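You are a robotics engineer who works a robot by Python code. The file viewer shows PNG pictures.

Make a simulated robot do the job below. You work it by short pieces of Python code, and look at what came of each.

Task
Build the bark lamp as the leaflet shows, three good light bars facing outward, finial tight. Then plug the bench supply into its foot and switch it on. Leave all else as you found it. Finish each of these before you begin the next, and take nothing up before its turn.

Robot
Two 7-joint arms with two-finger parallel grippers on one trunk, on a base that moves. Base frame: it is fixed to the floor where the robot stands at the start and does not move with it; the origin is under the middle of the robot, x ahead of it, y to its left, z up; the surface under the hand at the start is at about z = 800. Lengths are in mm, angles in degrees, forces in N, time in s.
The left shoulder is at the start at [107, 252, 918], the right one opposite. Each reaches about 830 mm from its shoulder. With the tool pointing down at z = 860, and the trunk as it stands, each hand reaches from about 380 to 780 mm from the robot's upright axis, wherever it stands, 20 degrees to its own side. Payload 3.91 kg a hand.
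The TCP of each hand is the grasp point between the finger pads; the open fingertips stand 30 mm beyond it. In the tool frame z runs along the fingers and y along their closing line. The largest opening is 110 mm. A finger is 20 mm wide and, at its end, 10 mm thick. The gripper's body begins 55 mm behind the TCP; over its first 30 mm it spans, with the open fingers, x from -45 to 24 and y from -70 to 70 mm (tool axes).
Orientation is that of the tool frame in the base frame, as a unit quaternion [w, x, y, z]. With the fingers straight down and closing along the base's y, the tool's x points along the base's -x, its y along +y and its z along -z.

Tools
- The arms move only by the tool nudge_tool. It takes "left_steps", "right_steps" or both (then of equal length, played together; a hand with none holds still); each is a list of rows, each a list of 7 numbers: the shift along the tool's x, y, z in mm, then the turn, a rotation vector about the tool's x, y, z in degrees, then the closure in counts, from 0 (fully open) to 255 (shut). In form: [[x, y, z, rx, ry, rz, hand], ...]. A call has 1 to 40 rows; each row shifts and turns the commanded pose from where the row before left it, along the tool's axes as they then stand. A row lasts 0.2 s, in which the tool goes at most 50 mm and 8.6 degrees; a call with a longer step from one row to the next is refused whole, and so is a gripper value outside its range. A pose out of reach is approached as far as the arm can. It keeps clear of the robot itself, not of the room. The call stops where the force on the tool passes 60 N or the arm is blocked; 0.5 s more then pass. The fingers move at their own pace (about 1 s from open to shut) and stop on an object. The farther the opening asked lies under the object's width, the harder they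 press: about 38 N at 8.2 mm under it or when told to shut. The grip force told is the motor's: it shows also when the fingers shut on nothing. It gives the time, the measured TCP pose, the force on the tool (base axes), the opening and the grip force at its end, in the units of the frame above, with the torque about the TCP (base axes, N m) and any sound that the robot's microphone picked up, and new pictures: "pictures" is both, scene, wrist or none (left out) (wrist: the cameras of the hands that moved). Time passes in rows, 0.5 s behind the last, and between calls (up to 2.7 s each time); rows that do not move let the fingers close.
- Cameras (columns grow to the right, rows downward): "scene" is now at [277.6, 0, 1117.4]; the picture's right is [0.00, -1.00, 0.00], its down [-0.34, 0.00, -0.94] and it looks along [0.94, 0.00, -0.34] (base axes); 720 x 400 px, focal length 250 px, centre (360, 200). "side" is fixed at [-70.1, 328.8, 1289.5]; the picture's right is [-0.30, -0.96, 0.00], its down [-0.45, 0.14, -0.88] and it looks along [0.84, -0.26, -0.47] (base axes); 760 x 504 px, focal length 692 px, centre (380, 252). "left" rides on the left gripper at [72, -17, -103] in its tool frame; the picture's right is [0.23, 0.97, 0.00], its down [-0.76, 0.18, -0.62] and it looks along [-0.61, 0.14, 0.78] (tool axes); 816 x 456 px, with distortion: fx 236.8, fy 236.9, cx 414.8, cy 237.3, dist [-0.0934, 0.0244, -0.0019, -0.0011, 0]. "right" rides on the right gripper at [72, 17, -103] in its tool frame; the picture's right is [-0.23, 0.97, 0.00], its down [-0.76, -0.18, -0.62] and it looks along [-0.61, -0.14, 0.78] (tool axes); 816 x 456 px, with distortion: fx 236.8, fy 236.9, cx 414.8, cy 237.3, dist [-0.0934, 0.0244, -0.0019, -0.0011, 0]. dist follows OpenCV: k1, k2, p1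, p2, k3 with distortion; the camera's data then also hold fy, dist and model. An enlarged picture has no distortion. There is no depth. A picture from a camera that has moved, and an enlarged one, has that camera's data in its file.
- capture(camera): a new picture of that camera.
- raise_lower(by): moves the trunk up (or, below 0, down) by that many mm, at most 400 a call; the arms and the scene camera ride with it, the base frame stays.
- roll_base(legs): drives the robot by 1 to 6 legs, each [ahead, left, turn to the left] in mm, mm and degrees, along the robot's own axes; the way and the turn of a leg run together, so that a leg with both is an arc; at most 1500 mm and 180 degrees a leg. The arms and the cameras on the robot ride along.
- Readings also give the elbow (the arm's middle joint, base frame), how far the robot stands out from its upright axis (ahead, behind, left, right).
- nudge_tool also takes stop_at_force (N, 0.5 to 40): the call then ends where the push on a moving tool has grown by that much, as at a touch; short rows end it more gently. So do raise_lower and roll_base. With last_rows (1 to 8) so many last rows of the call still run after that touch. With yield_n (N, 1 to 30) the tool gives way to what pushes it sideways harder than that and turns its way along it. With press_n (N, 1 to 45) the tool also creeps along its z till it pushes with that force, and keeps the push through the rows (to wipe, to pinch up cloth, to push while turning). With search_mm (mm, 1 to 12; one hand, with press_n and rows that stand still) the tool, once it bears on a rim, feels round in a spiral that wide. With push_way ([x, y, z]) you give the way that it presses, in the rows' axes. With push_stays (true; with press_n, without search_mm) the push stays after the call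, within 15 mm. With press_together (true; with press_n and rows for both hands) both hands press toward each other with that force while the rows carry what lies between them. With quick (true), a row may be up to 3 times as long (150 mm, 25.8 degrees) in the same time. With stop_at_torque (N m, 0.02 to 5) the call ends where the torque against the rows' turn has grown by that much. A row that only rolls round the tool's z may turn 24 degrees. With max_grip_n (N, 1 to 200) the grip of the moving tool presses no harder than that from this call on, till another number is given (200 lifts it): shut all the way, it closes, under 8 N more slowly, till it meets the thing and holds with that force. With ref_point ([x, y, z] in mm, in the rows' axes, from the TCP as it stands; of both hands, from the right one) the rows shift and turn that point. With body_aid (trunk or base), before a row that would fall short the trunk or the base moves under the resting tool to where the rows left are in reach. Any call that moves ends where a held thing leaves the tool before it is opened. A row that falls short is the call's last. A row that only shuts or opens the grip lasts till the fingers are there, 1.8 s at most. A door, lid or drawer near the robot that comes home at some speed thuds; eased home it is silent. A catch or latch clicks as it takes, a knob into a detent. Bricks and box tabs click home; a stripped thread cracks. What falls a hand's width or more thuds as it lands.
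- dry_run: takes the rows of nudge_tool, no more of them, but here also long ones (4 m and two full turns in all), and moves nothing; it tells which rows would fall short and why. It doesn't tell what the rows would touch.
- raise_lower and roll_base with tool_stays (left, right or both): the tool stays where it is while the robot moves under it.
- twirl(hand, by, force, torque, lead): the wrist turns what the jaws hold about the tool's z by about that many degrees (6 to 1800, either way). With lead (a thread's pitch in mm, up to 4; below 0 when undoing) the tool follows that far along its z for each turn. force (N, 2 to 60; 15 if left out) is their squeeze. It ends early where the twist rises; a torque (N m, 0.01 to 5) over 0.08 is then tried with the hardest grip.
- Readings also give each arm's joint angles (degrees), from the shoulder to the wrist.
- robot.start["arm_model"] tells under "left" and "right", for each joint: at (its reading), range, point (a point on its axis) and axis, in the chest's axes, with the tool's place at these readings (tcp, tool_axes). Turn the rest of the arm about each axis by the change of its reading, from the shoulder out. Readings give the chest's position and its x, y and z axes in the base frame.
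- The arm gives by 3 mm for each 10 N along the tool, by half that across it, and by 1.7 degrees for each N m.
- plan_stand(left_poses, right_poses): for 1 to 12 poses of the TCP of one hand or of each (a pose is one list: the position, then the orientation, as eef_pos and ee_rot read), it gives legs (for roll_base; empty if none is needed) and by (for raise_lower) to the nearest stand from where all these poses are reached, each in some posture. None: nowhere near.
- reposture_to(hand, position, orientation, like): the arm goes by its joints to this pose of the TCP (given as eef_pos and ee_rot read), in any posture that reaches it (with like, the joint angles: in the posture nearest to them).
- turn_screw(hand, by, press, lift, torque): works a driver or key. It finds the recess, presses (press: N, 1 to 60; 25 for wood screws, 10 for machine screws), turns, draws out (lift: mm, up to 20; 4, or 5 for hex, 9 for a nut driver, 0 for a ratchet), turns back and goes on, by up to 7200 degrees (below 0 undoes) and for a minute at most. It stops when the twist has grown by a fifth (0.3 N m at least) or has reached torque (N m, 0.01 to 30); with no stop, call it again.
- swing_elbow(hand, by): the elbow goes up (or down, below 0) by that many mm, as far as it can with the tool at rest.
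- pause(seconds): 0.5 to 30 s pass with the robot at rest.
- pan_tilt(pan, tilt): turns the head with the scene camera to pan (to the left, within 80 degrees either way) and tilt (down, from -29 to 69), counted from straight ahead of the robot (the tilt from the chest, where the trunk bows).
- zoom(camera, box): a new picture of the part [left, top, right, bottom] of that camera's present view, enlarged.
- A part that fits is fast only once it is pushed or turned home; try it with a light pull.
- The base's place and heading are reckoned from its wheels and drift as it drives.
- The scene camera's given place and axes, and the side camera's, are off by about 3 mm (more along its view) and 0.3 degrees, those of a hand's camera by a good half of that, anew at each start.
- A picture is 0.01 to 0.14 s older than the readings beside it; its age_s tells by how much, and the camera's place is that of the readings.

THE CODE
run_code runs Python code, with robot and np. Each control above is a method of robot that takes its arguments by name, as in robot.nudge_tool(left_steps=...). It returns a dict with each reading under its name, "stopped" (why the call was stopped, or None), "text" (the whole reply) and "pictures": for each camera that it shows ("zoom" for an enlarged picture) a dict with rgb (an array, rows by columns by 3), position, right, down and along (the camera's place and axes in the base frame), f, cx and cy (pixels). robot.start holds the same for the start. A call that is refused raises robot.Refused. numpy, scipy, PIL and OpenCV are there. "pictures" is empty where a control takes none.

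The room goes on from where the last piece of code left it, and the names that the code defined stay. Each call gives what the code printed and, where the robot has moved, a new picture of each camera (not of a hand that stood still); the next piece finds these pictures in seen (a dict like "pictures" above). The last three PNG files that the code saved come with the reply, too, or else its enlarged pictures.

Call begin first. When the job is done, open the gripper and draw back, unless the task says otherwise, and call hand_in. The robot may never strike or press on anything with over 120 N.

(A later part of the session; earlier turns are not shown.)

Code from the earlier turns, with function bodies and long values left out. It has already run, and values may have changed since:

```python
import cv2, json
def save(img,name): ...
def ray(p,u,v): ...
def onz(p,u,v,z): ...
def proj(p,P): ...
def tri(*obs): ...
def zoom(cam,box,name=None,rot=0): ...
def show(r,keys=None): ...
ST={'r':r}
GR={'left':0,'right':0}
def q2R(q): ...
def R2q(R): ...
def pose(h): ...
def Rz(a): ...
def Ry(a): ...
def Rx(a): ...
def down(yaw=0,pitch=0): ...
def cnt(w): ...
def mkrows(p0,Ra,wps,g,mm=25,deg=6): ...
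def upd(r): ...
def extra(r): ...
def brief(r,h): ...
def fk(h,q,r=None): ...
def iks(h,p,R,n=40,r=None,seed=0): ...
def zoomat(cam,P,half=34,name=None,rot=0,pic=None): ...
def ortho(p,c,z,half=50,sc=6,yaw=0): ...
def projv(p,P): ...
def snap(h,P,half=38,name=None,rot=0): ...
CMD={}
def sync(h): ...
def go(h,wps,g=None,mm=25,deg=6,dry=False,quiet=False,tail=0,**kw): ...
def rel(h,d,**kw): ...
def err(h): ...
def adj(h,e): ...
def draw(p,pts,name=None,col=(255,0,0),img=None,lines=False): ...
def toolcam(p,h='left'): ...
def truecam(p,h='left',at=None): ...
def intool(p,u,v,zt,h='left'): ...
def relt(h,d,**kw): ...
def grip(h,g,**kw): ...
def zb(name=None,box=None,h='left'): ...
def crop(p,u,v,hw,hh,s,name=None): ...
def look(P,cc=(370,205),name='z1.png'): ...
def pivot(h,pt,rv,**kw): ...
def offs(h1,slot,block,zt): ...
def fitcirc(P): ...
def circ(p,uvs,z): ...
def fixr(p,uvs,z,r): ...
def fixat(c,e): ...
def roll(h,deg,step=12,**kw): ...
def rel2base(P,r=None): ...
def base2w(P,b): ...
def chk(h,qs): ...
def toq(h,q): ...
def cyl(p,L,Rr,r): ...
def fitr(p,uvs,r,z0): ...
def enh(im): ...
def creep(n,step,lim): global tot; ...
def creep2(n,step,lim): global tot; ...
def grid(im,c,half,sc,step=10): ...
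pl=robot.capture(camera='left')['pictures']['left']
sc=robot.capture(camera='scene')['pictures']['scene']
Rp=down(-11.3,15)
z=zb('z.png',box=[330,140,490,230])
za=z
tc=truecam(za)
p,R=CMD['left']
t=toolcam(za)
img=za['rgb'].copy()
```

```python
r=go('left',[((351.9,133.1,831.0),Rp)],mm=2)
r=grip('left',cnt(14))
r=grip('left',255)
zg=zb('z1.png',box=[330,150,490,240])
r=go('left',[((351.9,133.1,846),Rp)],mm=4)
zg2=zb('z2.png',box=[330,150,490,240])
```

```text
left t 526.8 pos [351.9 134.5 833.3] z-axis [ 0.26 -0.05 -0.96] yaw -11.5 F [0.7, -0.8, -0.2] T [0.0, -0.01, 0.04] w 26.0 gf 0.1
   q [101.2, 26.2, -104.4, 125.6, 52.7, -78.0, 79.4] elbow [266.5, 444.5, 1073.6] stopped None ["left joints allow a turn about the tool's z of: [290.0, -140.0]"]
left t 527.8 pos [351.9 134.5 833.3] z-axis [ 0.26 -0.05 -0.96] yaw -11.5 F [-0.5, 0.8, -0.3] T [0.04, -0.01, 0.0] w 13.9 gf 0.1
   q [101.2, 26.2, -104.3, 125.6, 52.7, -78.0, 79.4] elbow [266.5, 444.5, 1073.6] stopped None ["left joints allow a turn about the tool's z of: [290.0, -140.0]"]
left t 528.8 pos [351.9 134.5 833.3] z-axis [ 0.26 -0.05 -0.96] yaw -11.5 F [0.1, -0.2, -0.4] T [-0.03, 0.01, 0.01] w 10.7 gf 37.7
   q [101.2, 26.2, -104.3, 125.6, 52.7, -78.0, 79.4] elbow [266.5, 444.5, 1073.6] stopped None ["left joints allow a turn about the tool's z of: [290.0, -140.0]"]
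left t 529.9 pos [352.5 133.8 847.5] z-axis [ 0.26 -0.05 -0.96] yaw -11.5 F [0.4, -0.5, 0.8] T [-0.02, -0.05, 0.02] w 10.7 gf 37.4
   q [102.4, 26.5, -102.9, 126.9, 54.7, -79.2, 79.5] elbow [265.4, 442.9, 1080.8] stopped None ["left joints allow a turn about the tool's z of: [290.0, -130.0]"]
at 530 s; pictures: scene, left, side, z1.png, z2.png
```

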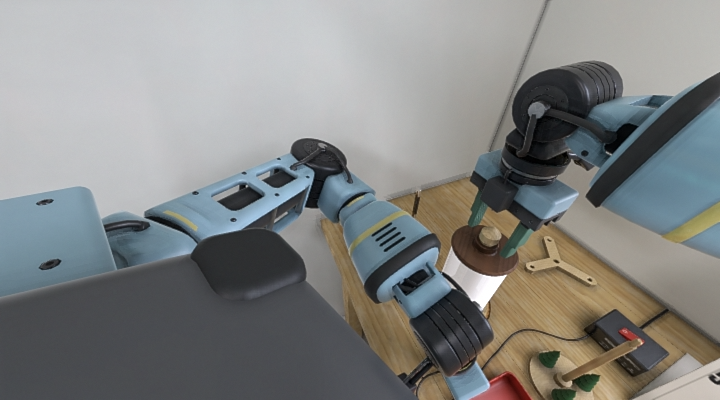

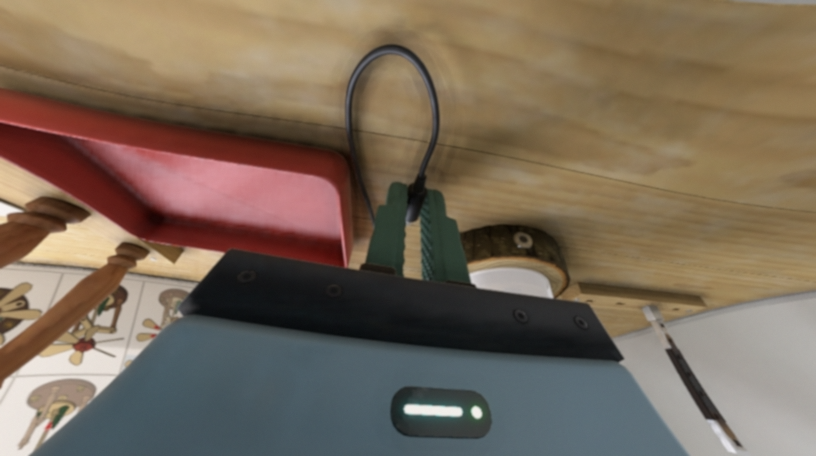

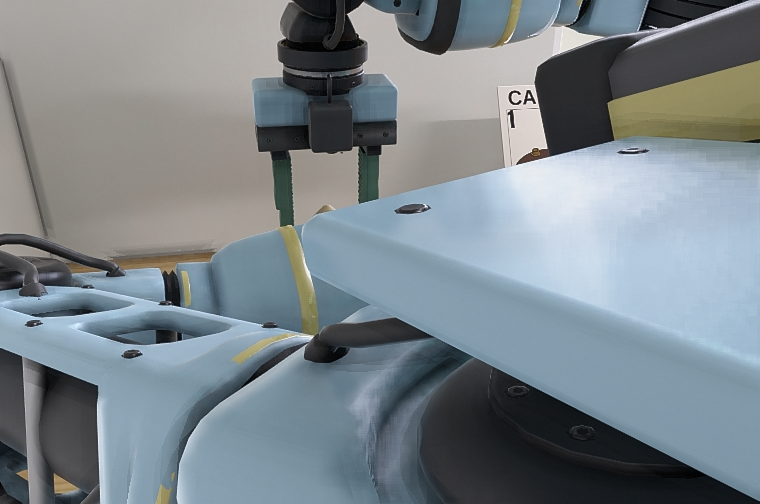

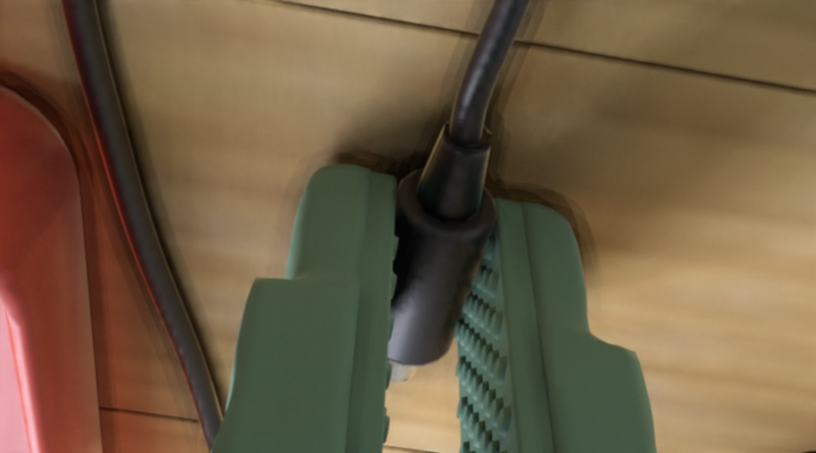

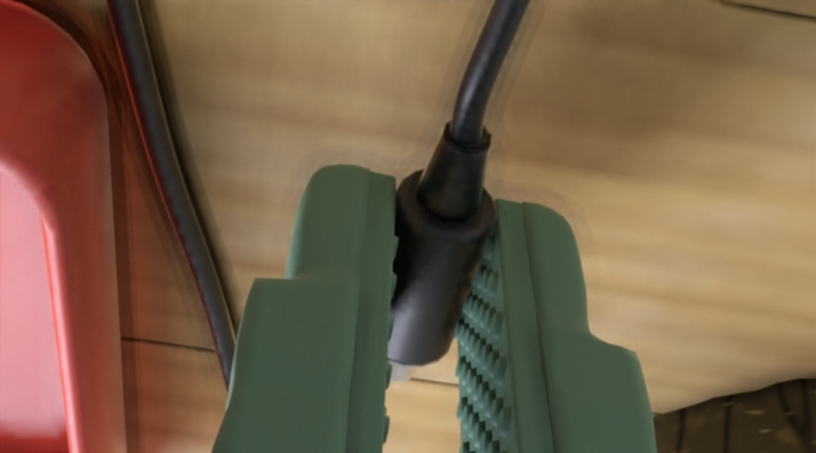

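```python
Rs=down(0,15)
r=go('left',[((350,175,846),down(-5,15)),((350,216.2,842),Rs)],dry=True)
r=go('left',[((350,175,846),down(-5,15)),((350,216.2,842),Rs)],mm=10,deg=3)
a1=zb('z1.png',box=[330,165,490,255])
```

```text
every row is in reach
left t 532.3 pos [351.5 215.9 842.6] z-axis [ 0.27 -0.   -0.96] yaw 0.1 F [0.1, 0.0, 0.2] T [-0.03, -0.03, 0.02] w 10.7 gf 37.9
   q [102.1, 40.5, -103.2, 130.3, 53.1, -77.4, 81.1] elbow [213.2, 506.4, 1089.8] stopped None ["left joints allow a turn about the tool's z of: [280.0, -130.0]"]
at 532 s; pictures: scene, left, side, z1.png
```

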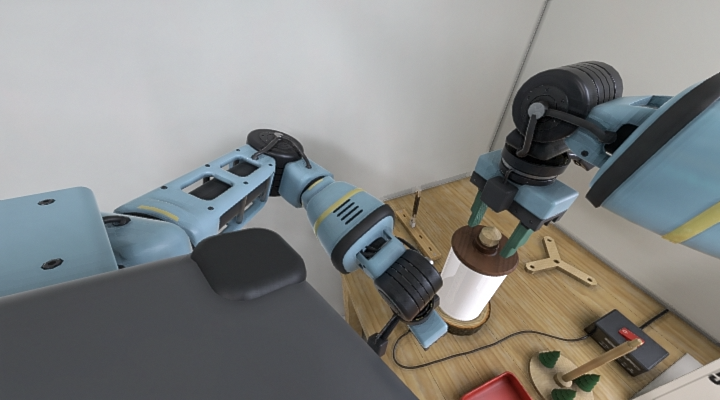

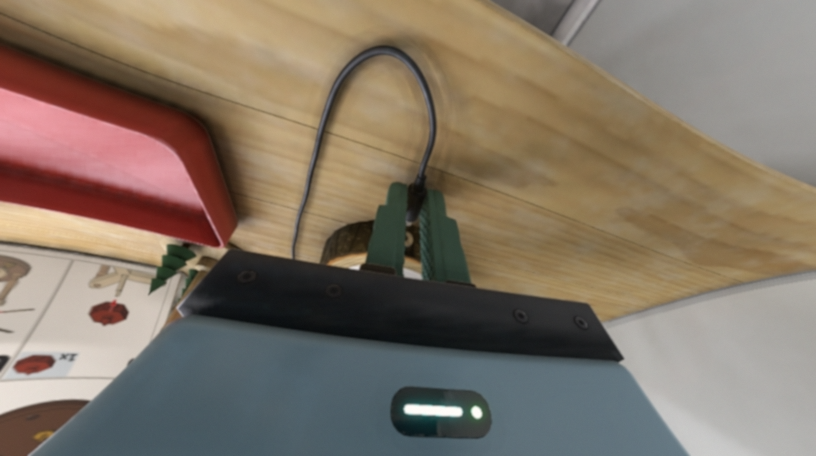

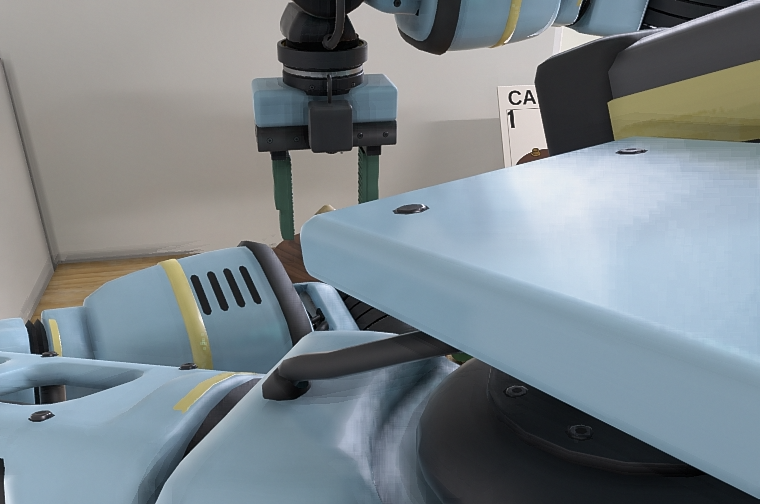

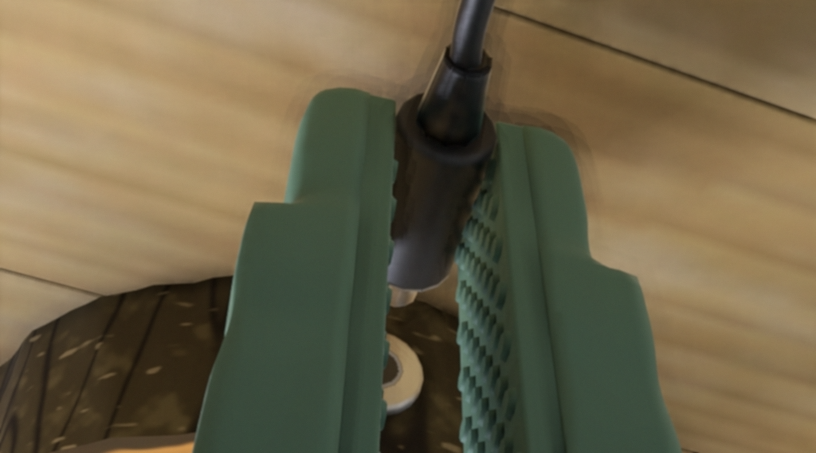

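```python
a2=zb(None,box=[378,195,449,255]) 
print(a2['rgb'].shape)
def ring(c,r,ax,n=40):
    ax=np.array(ax,float); ax/=np.linalg.norm(ax); a=np.cross(ax,[0,0,1]); a/=np.linalg.norm(a); b=np.cross(ax,a)
    t=np.linspace(0,2*np.pi,n); return np.array(c)+r*(np.outer(np.cos(t),a)+np.outer(np.sin(t),b))
def ov(pic,items,at=None,S=1):
    tc=truecam(pic,at=at or pic['cmd']); img=np.clip(pic['rgb'].astype(float)*1.6,0,255).astype(np.uint8)
    for pts,col in items:
        uv=projv(tc,pts)-0.5; cv2.polylines(img,[(uv*16).round().astype(np.int32)],False,col,1,cv2.LINE_AA,4)
    return img
p,R=CMD['left']
SO=np.array([396.5,216.2,815.5])
items=[(ring(SO,7.5,[1,0,0]),(0,255,0)),(ring(SO,3,[1,0,0]),(0,255,0))]
for f,rr in[(-4.5,6),(19,6),(28.5,2.6)]:
    items.append((ring(p+[f,0,-26.3],rr,[1,0,0]),(255,255,0)))
save(ov(a1,items),'o.png'); save(ov(a2,items),'o2.png'); save(np.clip(a2['rgb']*1.8,0,255).astype(np.uint8),'o3.png')
```

```text
(453, 816, 3)
at 532 s; pictures: o.png, o2.png, o3.png
```

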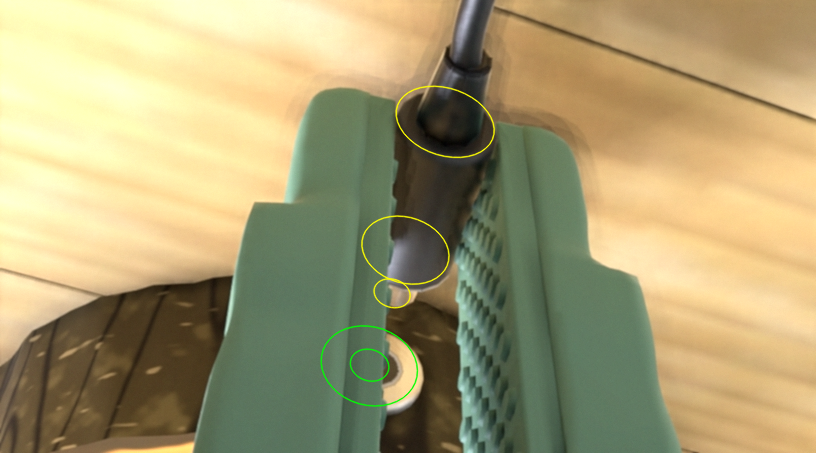

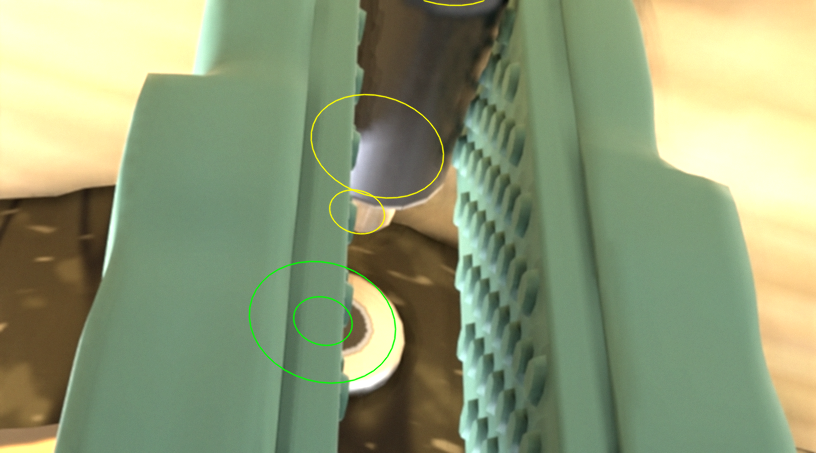

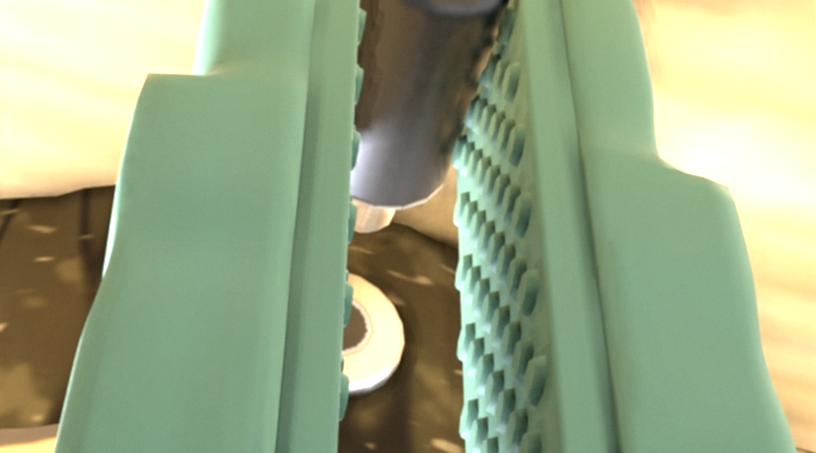

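```python
V=[]
for i,P in enumerate([(350,212,842),(350,170,842),(345,210,890)]):
    r=go('left',[(P,Rs)],mm=12,quiet=True,tail=2); print(err('left'), r['left_elbow'])
    u,v=projv(truecam(seen['left'] if False else robot.capture(camera='left')['pictures']['left']),SO)[0]
    q=zb(None,box=[round(u-54),round(v-30),round(u+54),round(v+30)]); V.append(q)
    save(ov(q,[(ring(SO,7.5,[1,0,0]),(0,255,0)),(ring(SO,3.5,[1,0,0]),(0,255,0))]),f'v{i}.png')
```

```text
[-0.1  -0.4   0.7  -0.24 -0.4   0.08] [216.3, 503.6, 1084.8]
[ 1.7   0.8   0.8  -0.24 -0.4   0.08] [245.7, 470.0, 1078.6]
[ 0.9   0.8   1.8  -0.21 -0.17 -0.14] [217.3, 509.3, 1115.3]
at 536 s; pictures: scene, left, side, v0.png, v1.png, v2.png
```

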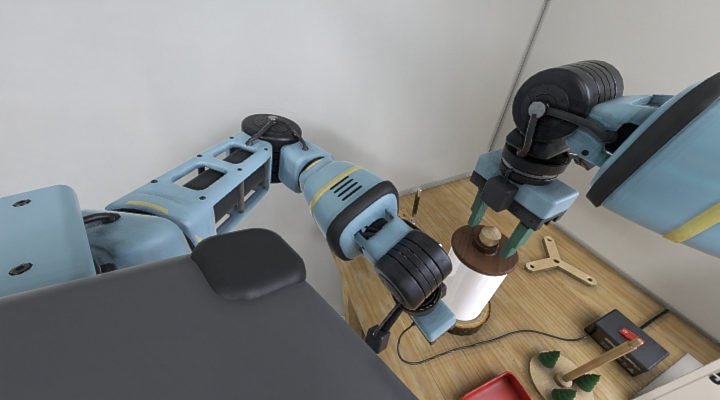

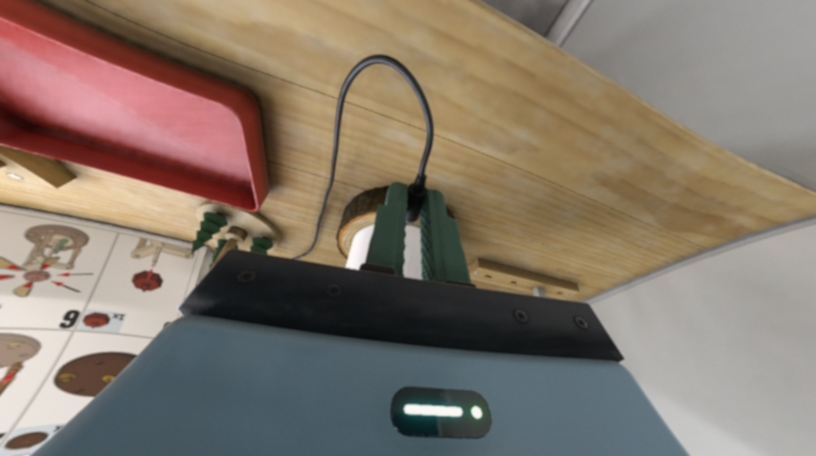

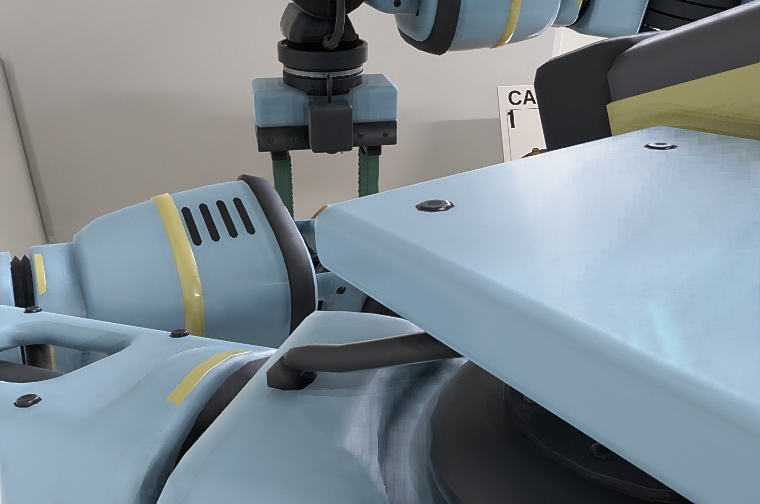

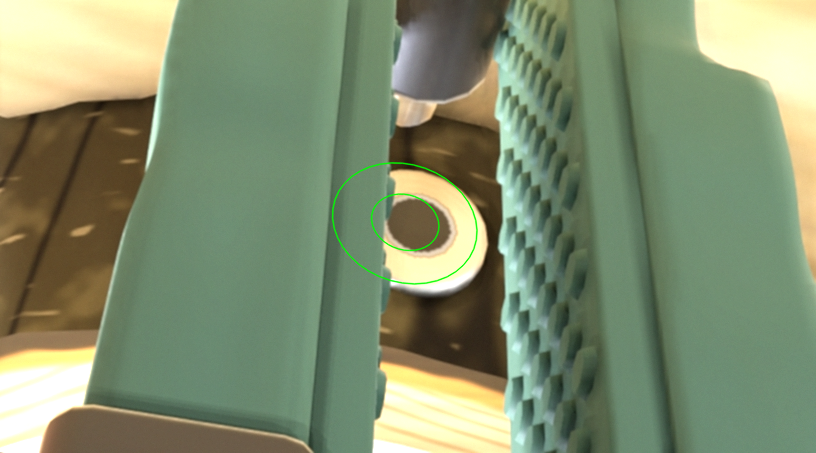

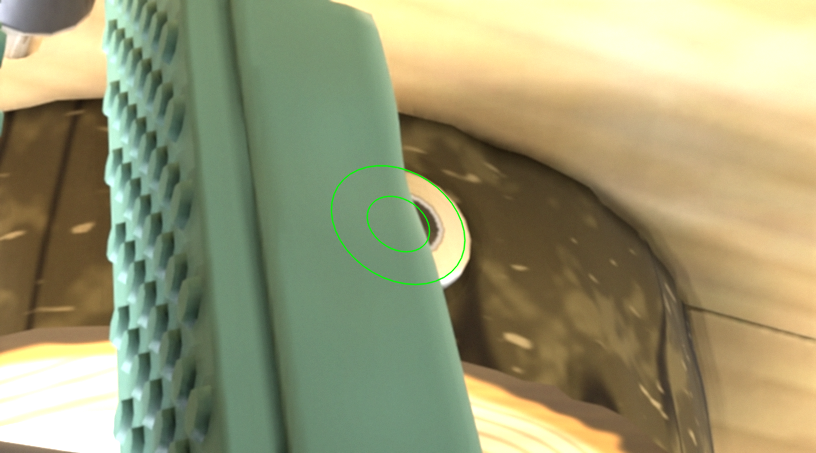

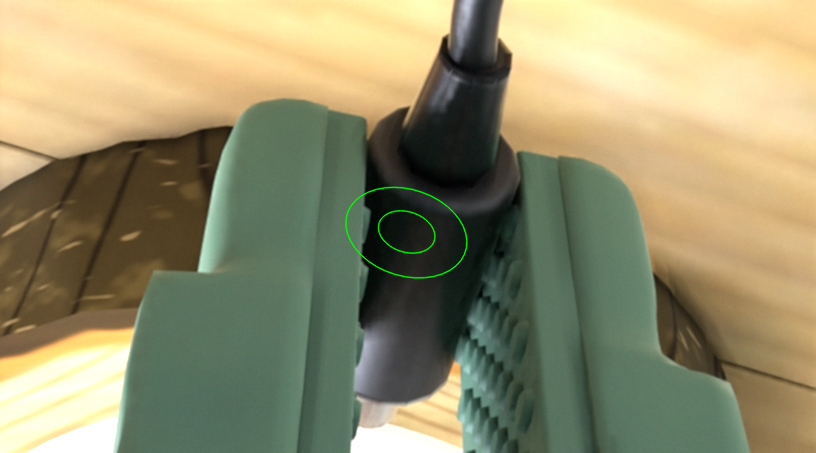

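```python
V=V[:1]
for i,P in enumerate([(345,160,890),(350,156,842),(320,160,842)]):
    r=go('left',[(P,Rs)],mm=12,quiet=True,tail=2); print(err('left'), r['left_elbow'])
    u,v=projv(truecam(robot.capture(camera='left')['pictures']['left']),SO)[0]
    q=zb(None,box=[round(u-54),round(v-30),round(u+54),round(v+30)]); V.append(q)
    save(ov(q,[(ring(SO,7.5,[1,0,0]),(0,255,0))]),f'v{i}.png')
```

```text
[ 0.2   1.2   1.9  -0.13 -0.29  0.1 ] [255.6, 464.8, 1105.6]
[ 2.2  -1.    3.1  -0.13 -0.29  0.1 ] [256.0, 457.8, 1076.4]
[ 1.8   0.8  -0.5  -0.13 -0.29  0.1 ] [246.2, 463.5, 1071.4]
at 540 s; pictures: scene, left, side, v0.png, v1.png, v2.png
```

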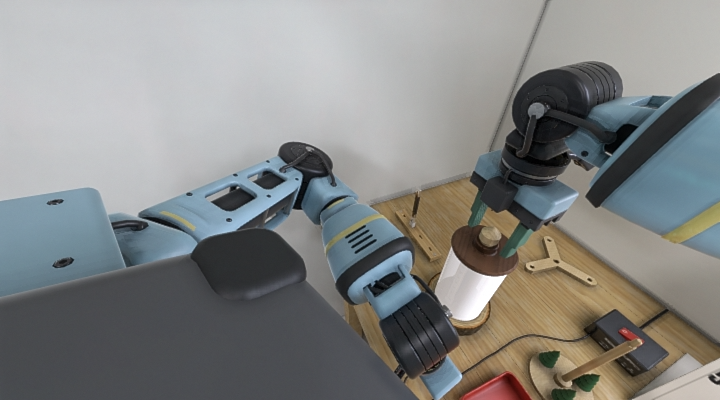

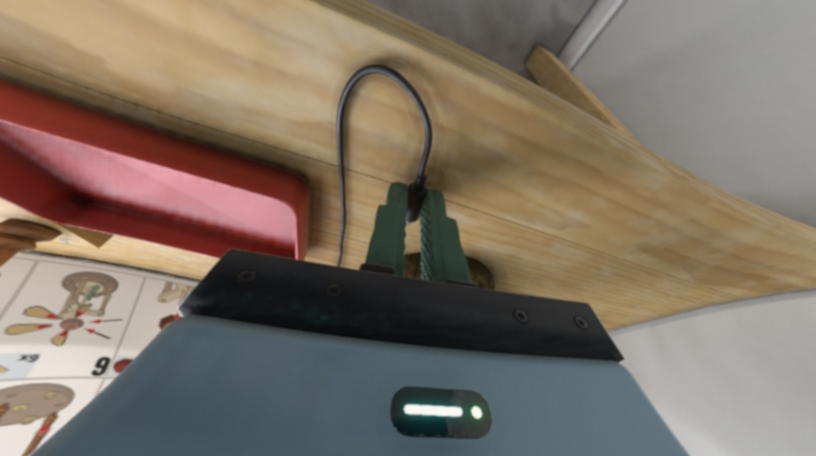

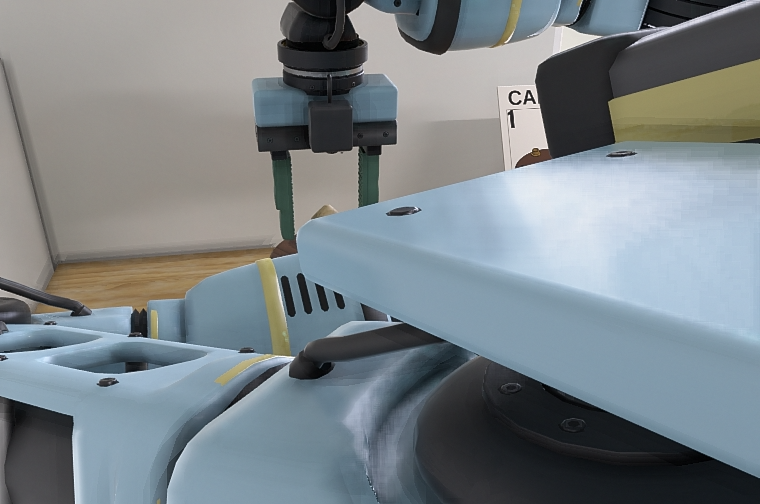

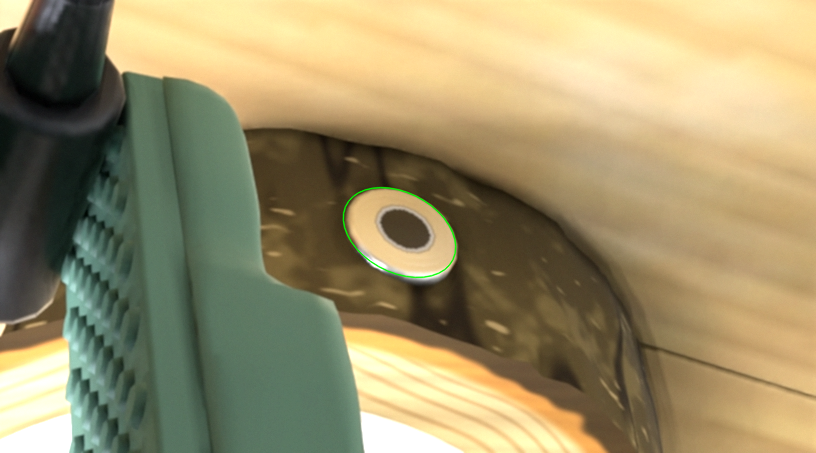

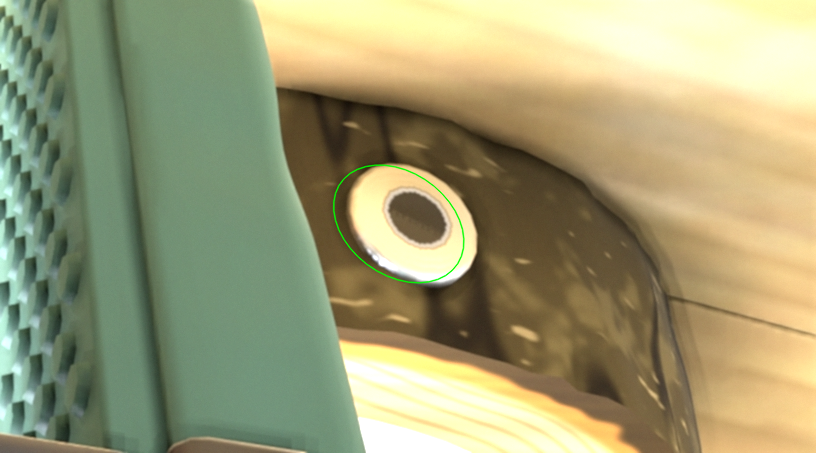

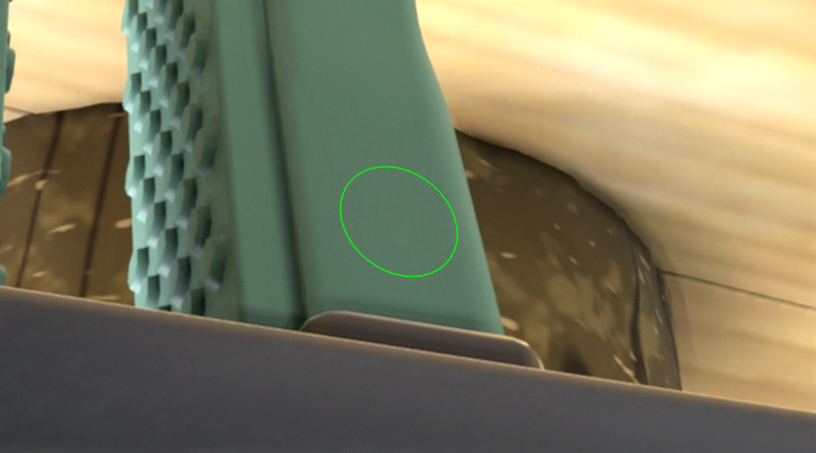

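```python
obs=[(truecam(V[0],at=V[0]['cmd']),418,225),(truecam(V[1],at=V[1]['cmd']),405,228.5),(truecam(V[2],at=V[2]['cmd']),417,217)]
print(tri(*obs))
for o in obs: print(onz(*o,815),onz(*o,814))
r=go('left',[((350,217,838),Rs)],mm=12,tail=2); print(err('left'))
c0=CMD['left']
fz=[]
for k in range(10):
    r=rel('left',[0,0,-1],mm=1,tail=3,quiet=True)
    print(CMD['left'][0],r['left_mean force'],pose('left')[0])
    if r['left_mean force'][2]>2.5: break
```

```text
(array([395.6 , 217.24, 815.62]), [0.54, 0.67, 0.7])
[397.29 217.65 815.  ] [398.64 217.85 814.  ]
[396.25 216.84 815.  ] [397.21 217.31 814.  ]
[395.58 217.92 815.  ] [396.92 218.65 814.  ]
left t 542.0 pos [351.4 216.7 839.7] z-axis [ 0.26 -0.   -0.96] yaw 0.1 F [0.0, -0.9, 0.0] T [-0.02, -0.01, -0.03] w 10.7 gf 38.0
   q [102.5, 40.6, -104.2, 130.0, 52.8, -76.5, 81.3] elbow [213.1, 503.9, 1091.5] stopped None ["left joints allow a turn about the tool's z of: [280.0, -130.0]"]
[ 1.4  -0.3   1.7  -0.13 -0.29  0.1 ]
[350. 217. 837.] [0.16, 0.0, -0.45] [351.6 217.6 837.2]
[350. 217. 836.] [0.08, -0.22, -0.17] [351.2 217.7 837.8]
[350. 217. 835.] [-0.27, 0.11, -0.19] [351.  218.  835.3]
[350. 217. 834.] [0.06, -0.15, -0.02] [351.1 217.6 834.9]
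[350. 217. 833.] [0.0, -0.17, 0.14] [351.2 218.5 833.1]
[350. 217. 832.] [-0.07, -0.13, -0.37] [349.6 218.3 832.5]
[350. 217. 831.] [-0.14, 0.24, 0.89] [350.7 216.7 832.4]
[350. 217. 830.] [-0.25, 0.27, 2.75] [350.7 216.6 832.4]
at 549 s; pictures: scene, left, side
```

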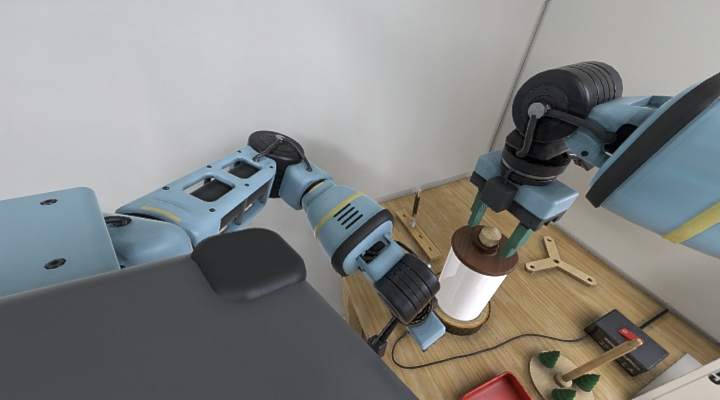

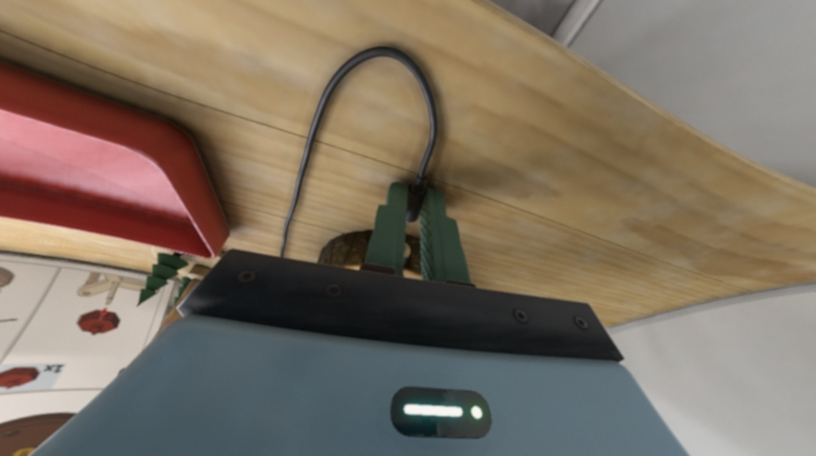

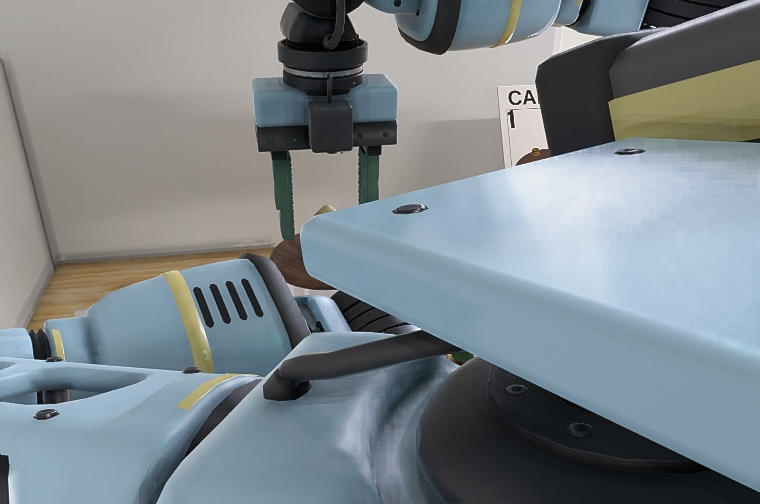

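```python
r=go('left',[((350,216.8,841.3),Rs),((362,216.8,841.3),Rs)],mm=4,tail=2)
b1=zb('z1.png',box=[360,190,468,250])
p,R=CMD['right']
r=go('right',[((p[0],p[1],1038),None)],mm=6)
r=go('right',[((p[0],p[1],1028),None)],mm=1,stop_at_force=4)
```

```text
left t 550.9 pos [363.3 216.4 842. ] z-axis [ 0.26 -0.   -0.96] yaw 0.1 F [-0.5, 0.1, -0.2] T [-0.02, 0.01, 0.02] w 10.7 gf 38.1
   q [103.6, 39.5, -104.2, 127.9, 54.4, -75.7, 80.2] elbow [218.2, 501.5, 1093.2] stopped None ["left joints allow a turn about the tool's z of: [280.0, -140.0]"]
right t 552.5 pos [ 464.5  214.1 1036.5] z-axis [ 0.    0.01 -1.  ] yaw 174.5 F [1.1, -0.2, 0.3] T [0.01, -0.03, 0.01] w 58.0 gf 0.0
   q [122.6, -5.5, -87.6, 69.0, -83.6, 93.5, 95.0] elbow [433.8, -93.2, 1201.3] stopped None ["right joints allow a turn about the tool's z of: [80.0, -260.0]"]
right t 554.4 pos [ 464.4  213.8 1033.1] z-axis [ 0.    0.01 -1.  ] yaw 174.5 F [0.0, -0.4, -0.1] T [0.0, 0.01, 0.02] w 58.0 gf 0.1
   q [122.2, -5.5, -87.8, 69.1, -83.9, 93.2, 95.1] elbow [432.7, -92.5, 1201.2] stopped stopped in row 7 (right hand): the force on the tool changed by as much as was asked; the commanded pose now lies on the row's line, as far along as the tool got ["right joints allow a turn about the tool's z of: [80.0, -260.0]", "stopped in row 7 (right hand): the force on the tool changed by as much as was asked; the commanded pose now lies on the row's line, as far along as the tool got"]
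at 554 s; pictures: scene, right, left, side, z1.png
```

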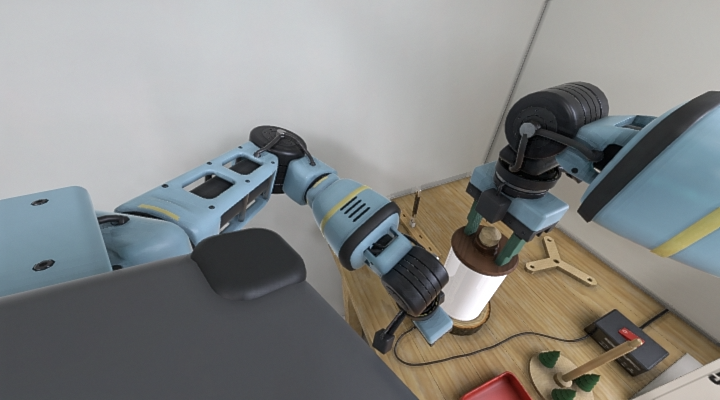

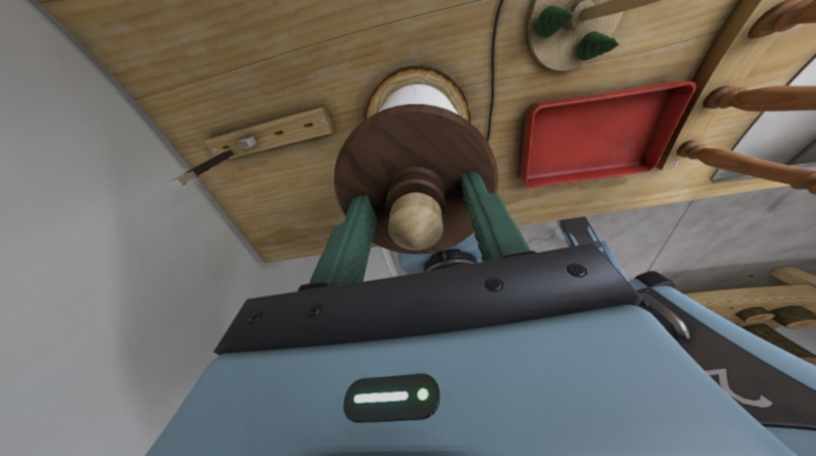

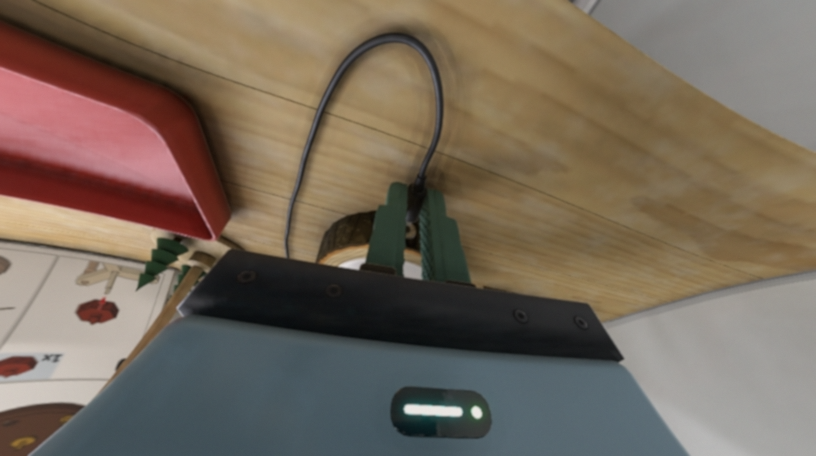

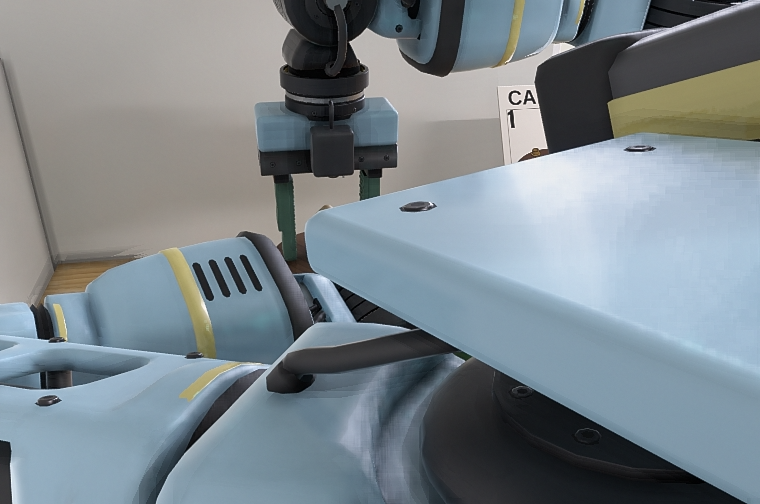

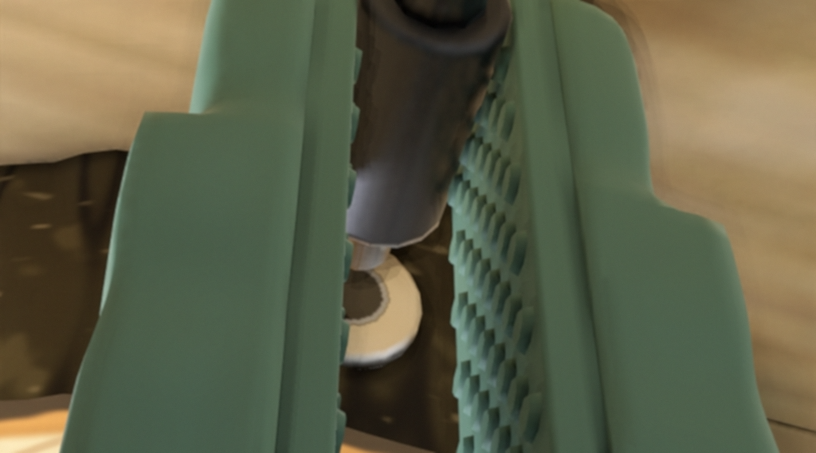

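```python
r=upd(robot.nudge_tool(right_steps=[[0,0,0,0,0,0,GR['right']]]*8,press_n=25,push_stays=True)); brief(r,'right'); sync('right')
for k in range(12):
    r=rel('left',[1,0,0],mm=1,tail=2,quiet=True)
    print(CMD['left'][0],r['left_mean force'],pose('left')[0],r['right_wrist_force'],extra(r)[1:])
    if np.linalg.norm(r['left_mean force'])>3: break
b2=zb('z1.png',box=[360,190,468,250])
```

```text
right t 556.2 pos [ 464.4  214.  1032.6] z-axis [ 0.  0. -1.] yaw 174.5 F [1.6, 1.0, 25.3] T [-0.61, 0.12, 0.05] w 57.6 gf 0.1
   q [122.2, -6.1, -88.0, 68.0, -83.8, 93.8, 94.6] elbow [430.0, -90.6, 1197.4] stopped None ["right joints allow a turn about the tool's z of: [80.0, -260.0]"]
[363.  216.8 841.3] [0.04, -0.11, -0.21] [364.8 216.8 841. ] [2.6, 0.9, 24.2] []
[364.  216.8 841.3] [-0.15, -0.31, 0.01] [364.8 217.2 841.5] [1.6, 0.3, 25.1] []
[365.  216.8 841.3] [-0.27, -0.06, -0.03] [365.9 217.3 841.8] [1.9, 0.7, 24.6] []
[366.  216.8 841.3] [-0.39, -0.26, -0.41] [366.  217.  842.4] [2.3, 1.0, 24.4] []
[367.  216.8 841.3] [-0.48, 1.35, 1.48] [367.1 217.6 841.1] [2.8, -0.8, 23.4] []
[368.  216.8 841.3] [-1.29, 1.3, 1.83] [367.3 217.7 841.1] [1.4, 0.1, 23.8] []
[369.  216.8 841.3] [-1.74, 1.1, 1.41] [370.  216.5 842.5] [2.6, 0.3, 24.5] []
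[370.  216.8 841.3] [-2.69, 0.41, 1.47] [369.5 217.8 842.7] [2.1, 0.5, 24.2] []
at 563 s; pictures: scene, left, side, z1.png
```

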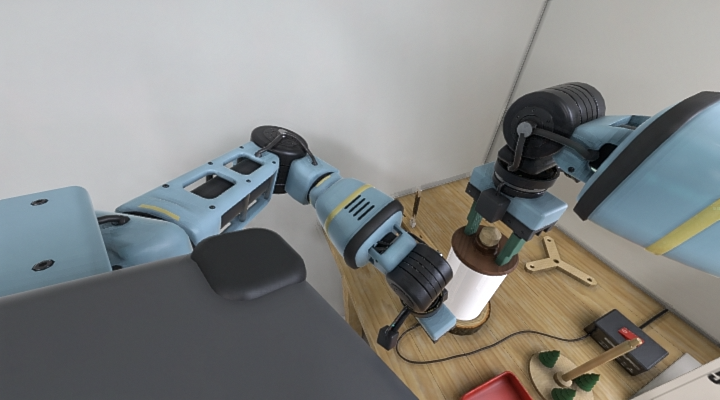

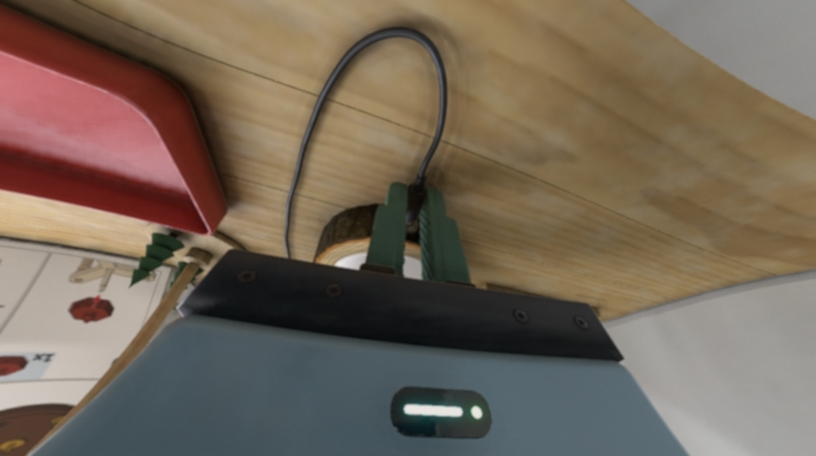

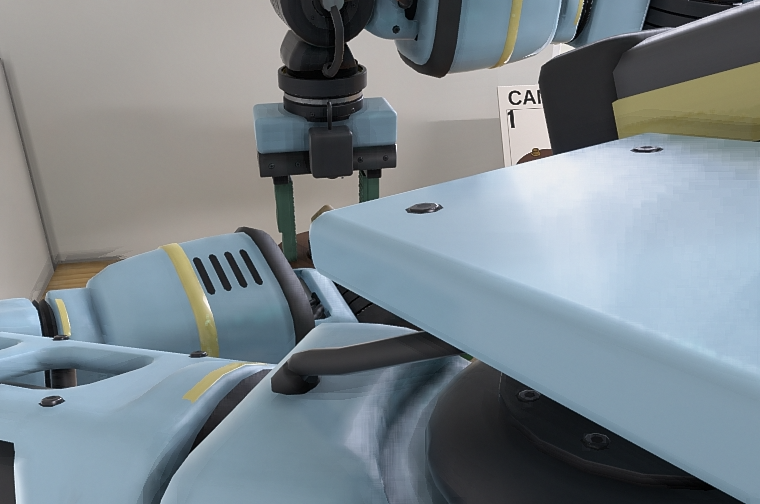

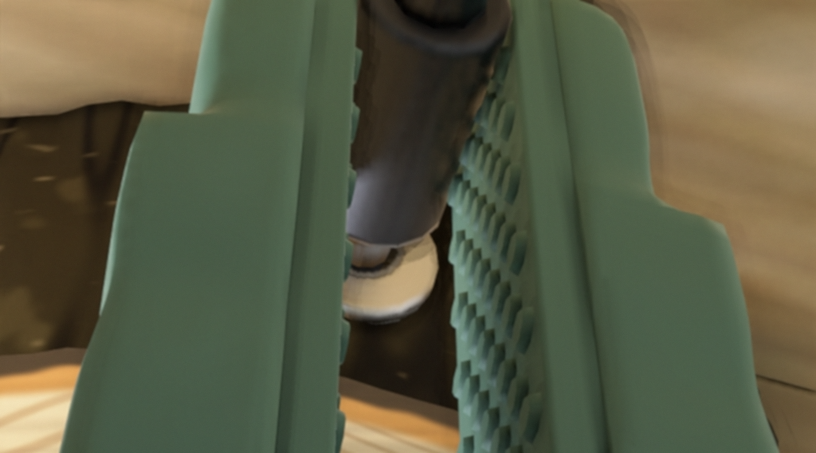

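```python
r=rel('left',[0,0.2,0.5],mm=1,tail=2,quiet=True)
print(CMD['left'][0],r['left_mean force'])
for k in range(14):
    r=rel('left',[1,0,0],mm=1,tail=2,quiet=True)
    print(CMD['left'][0],r['left_mean force'],r['left_torque'],pose('left')[0],r['right_wrist_force'],[e for e in extra(r) if 'allow' not in e])
    if np.linalg.norm(r['left_mean force'])>11: break
b3=zb('z1.png',box=[360,190,468,250])
```

```text
[370.  217.  841.8] [-3.26, 0.05, 1.54]
[371.  217.  841.8] [-3.35, -0.4, -0.4] [0.01, 0.09, -0.01] [369.9 217.8 842.8] [2.1, 0.1, 23.0] []
[372.  217.  841.8] [-4.93, 1.08, 1.46] [0.03, 0.08, 0.03] [371.2 217.  842.6] [2.7, -0.1, 24.4] []
[373.  217.  841.8] [-5.04, 1.37, -0.23] [0.04, 0.13, 0.0] [371.6 217.  842.7] [3.6, -0.3, 23.8] []
[374.  217.  841.8] [-6.36, 0.01, 1.66] [0.02, 0.09, -0.01] [371.8 216.1 842. ] [4.6, 1.1, 24.3] []
[375.  217.  841.8] [-8.38, 1.27, 2.14] [0.04, 0.15, 0.02] [372.6 217.  842.5] [3.7, -0.1, 22.9] []
[376.  217.  841.8] [-8.62, 1.22, 2.72] [0.06, 0.19, 0.0] [373.  217.  842.5] [3.5, 0.7, 24.2] []
[377.  217.  841.8] [-11.0, 1.06, 3.25] [0.06, 0.21, 0.01] [374.  216.  842.2] [4.1, 0.1, 22.7] []
at 569 s; pictures: scene, left, side, z1.png
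```

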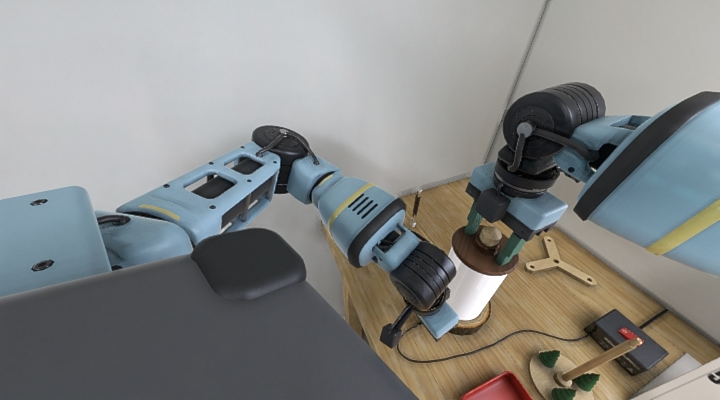

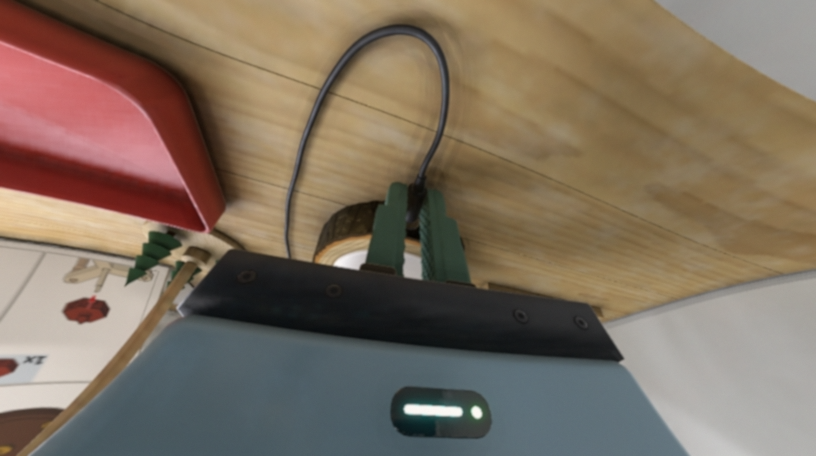

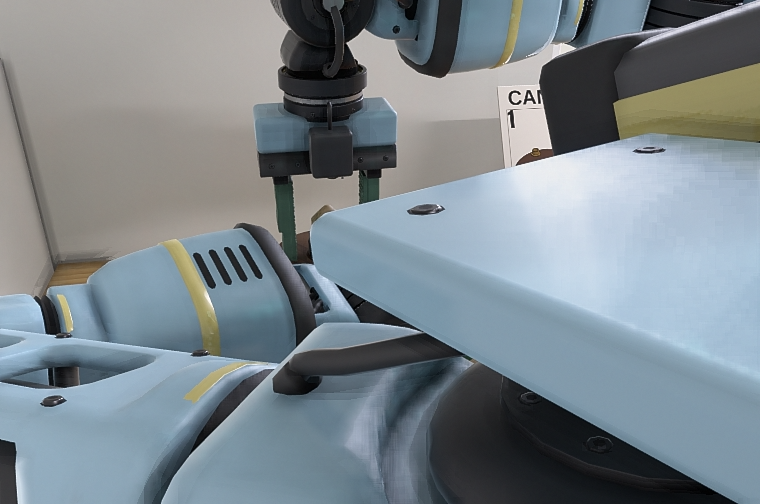

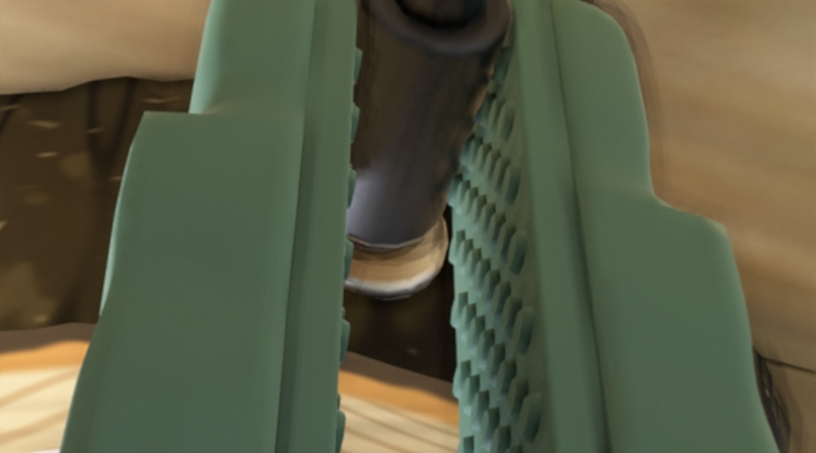

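```python
for k in range(10):
    F=np.array(ST['r']['left_mean force'])
    d=[1,np.clip(F[1]*0.12,-.3,.3),np.clip(F[2]*0.15,-.5,.5)]
    r=rel('left',d,mm=2,tail=2,quiet=True)
    print(CMD['left'][0],r['left_mean force'],r['left_torque'],pose('left')[0],r['right_wrist_force'],[e for e in extra(r) if 'allow' not in e])
    if np.linalg.norm(r['left_mean force'])>17: break
b4=zb('z1.png',box=[360,190,468,250])
```

```text
[378.   217.13 842.29] [-8.28, -0.16, -0.21] [0.04, 0.17, 0.0] [376.6 216.3 842.2] [3.2, 0.7, 23.4] []
[379.   217.11 842.26] [-7.98, 0.01, 0.13] [0.04, 0.24, -0.02] [377.4 217.6 842.9] [3.2, 0.6, 23.1] ['heard: snap']
[380.   217.11 842.28] [-8.21, 0.78, -0.03] [0.0, 0.2, -0.03] [377.7 217.6 842.9] [2.5, -0.1, 23.6] []
[381.   217.2  842.27] [-11.12, 0.88, 1.01] [0.05, 0.23, -0.03] [377.9 217.7 843. ] [3.6, 0.3, 23.9] []
[382.   217.31 842.42] [-11.83, -1.01, 0.39] [-0.02, 0.3, -0.04] [378.8 216.7 841.8] [4.1, 1.5, 23.8] []
[383.   217.19 842.48] [-14.14, -0.28, 0.85] [-0.01, 0.31, -0.06] [378.9 216.7 841.8] [4.5, 0.2, 23.4] []
[384.   217.15 842.61] [-16.13, 0.96, 1.69] [0.0, 0.38, -0.04] [379.  216.6 841.8] [4.6, 0.8, 23.5] []
[385.   217.27 842.86] [-17.48, 0.6, 1.35] [0.05, 0.36, -0.04] [380.2 216.6 842.7] [7.9, 1.5, 27.3] []
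at 574 s; pictures: scene, left, side, z1.png
```

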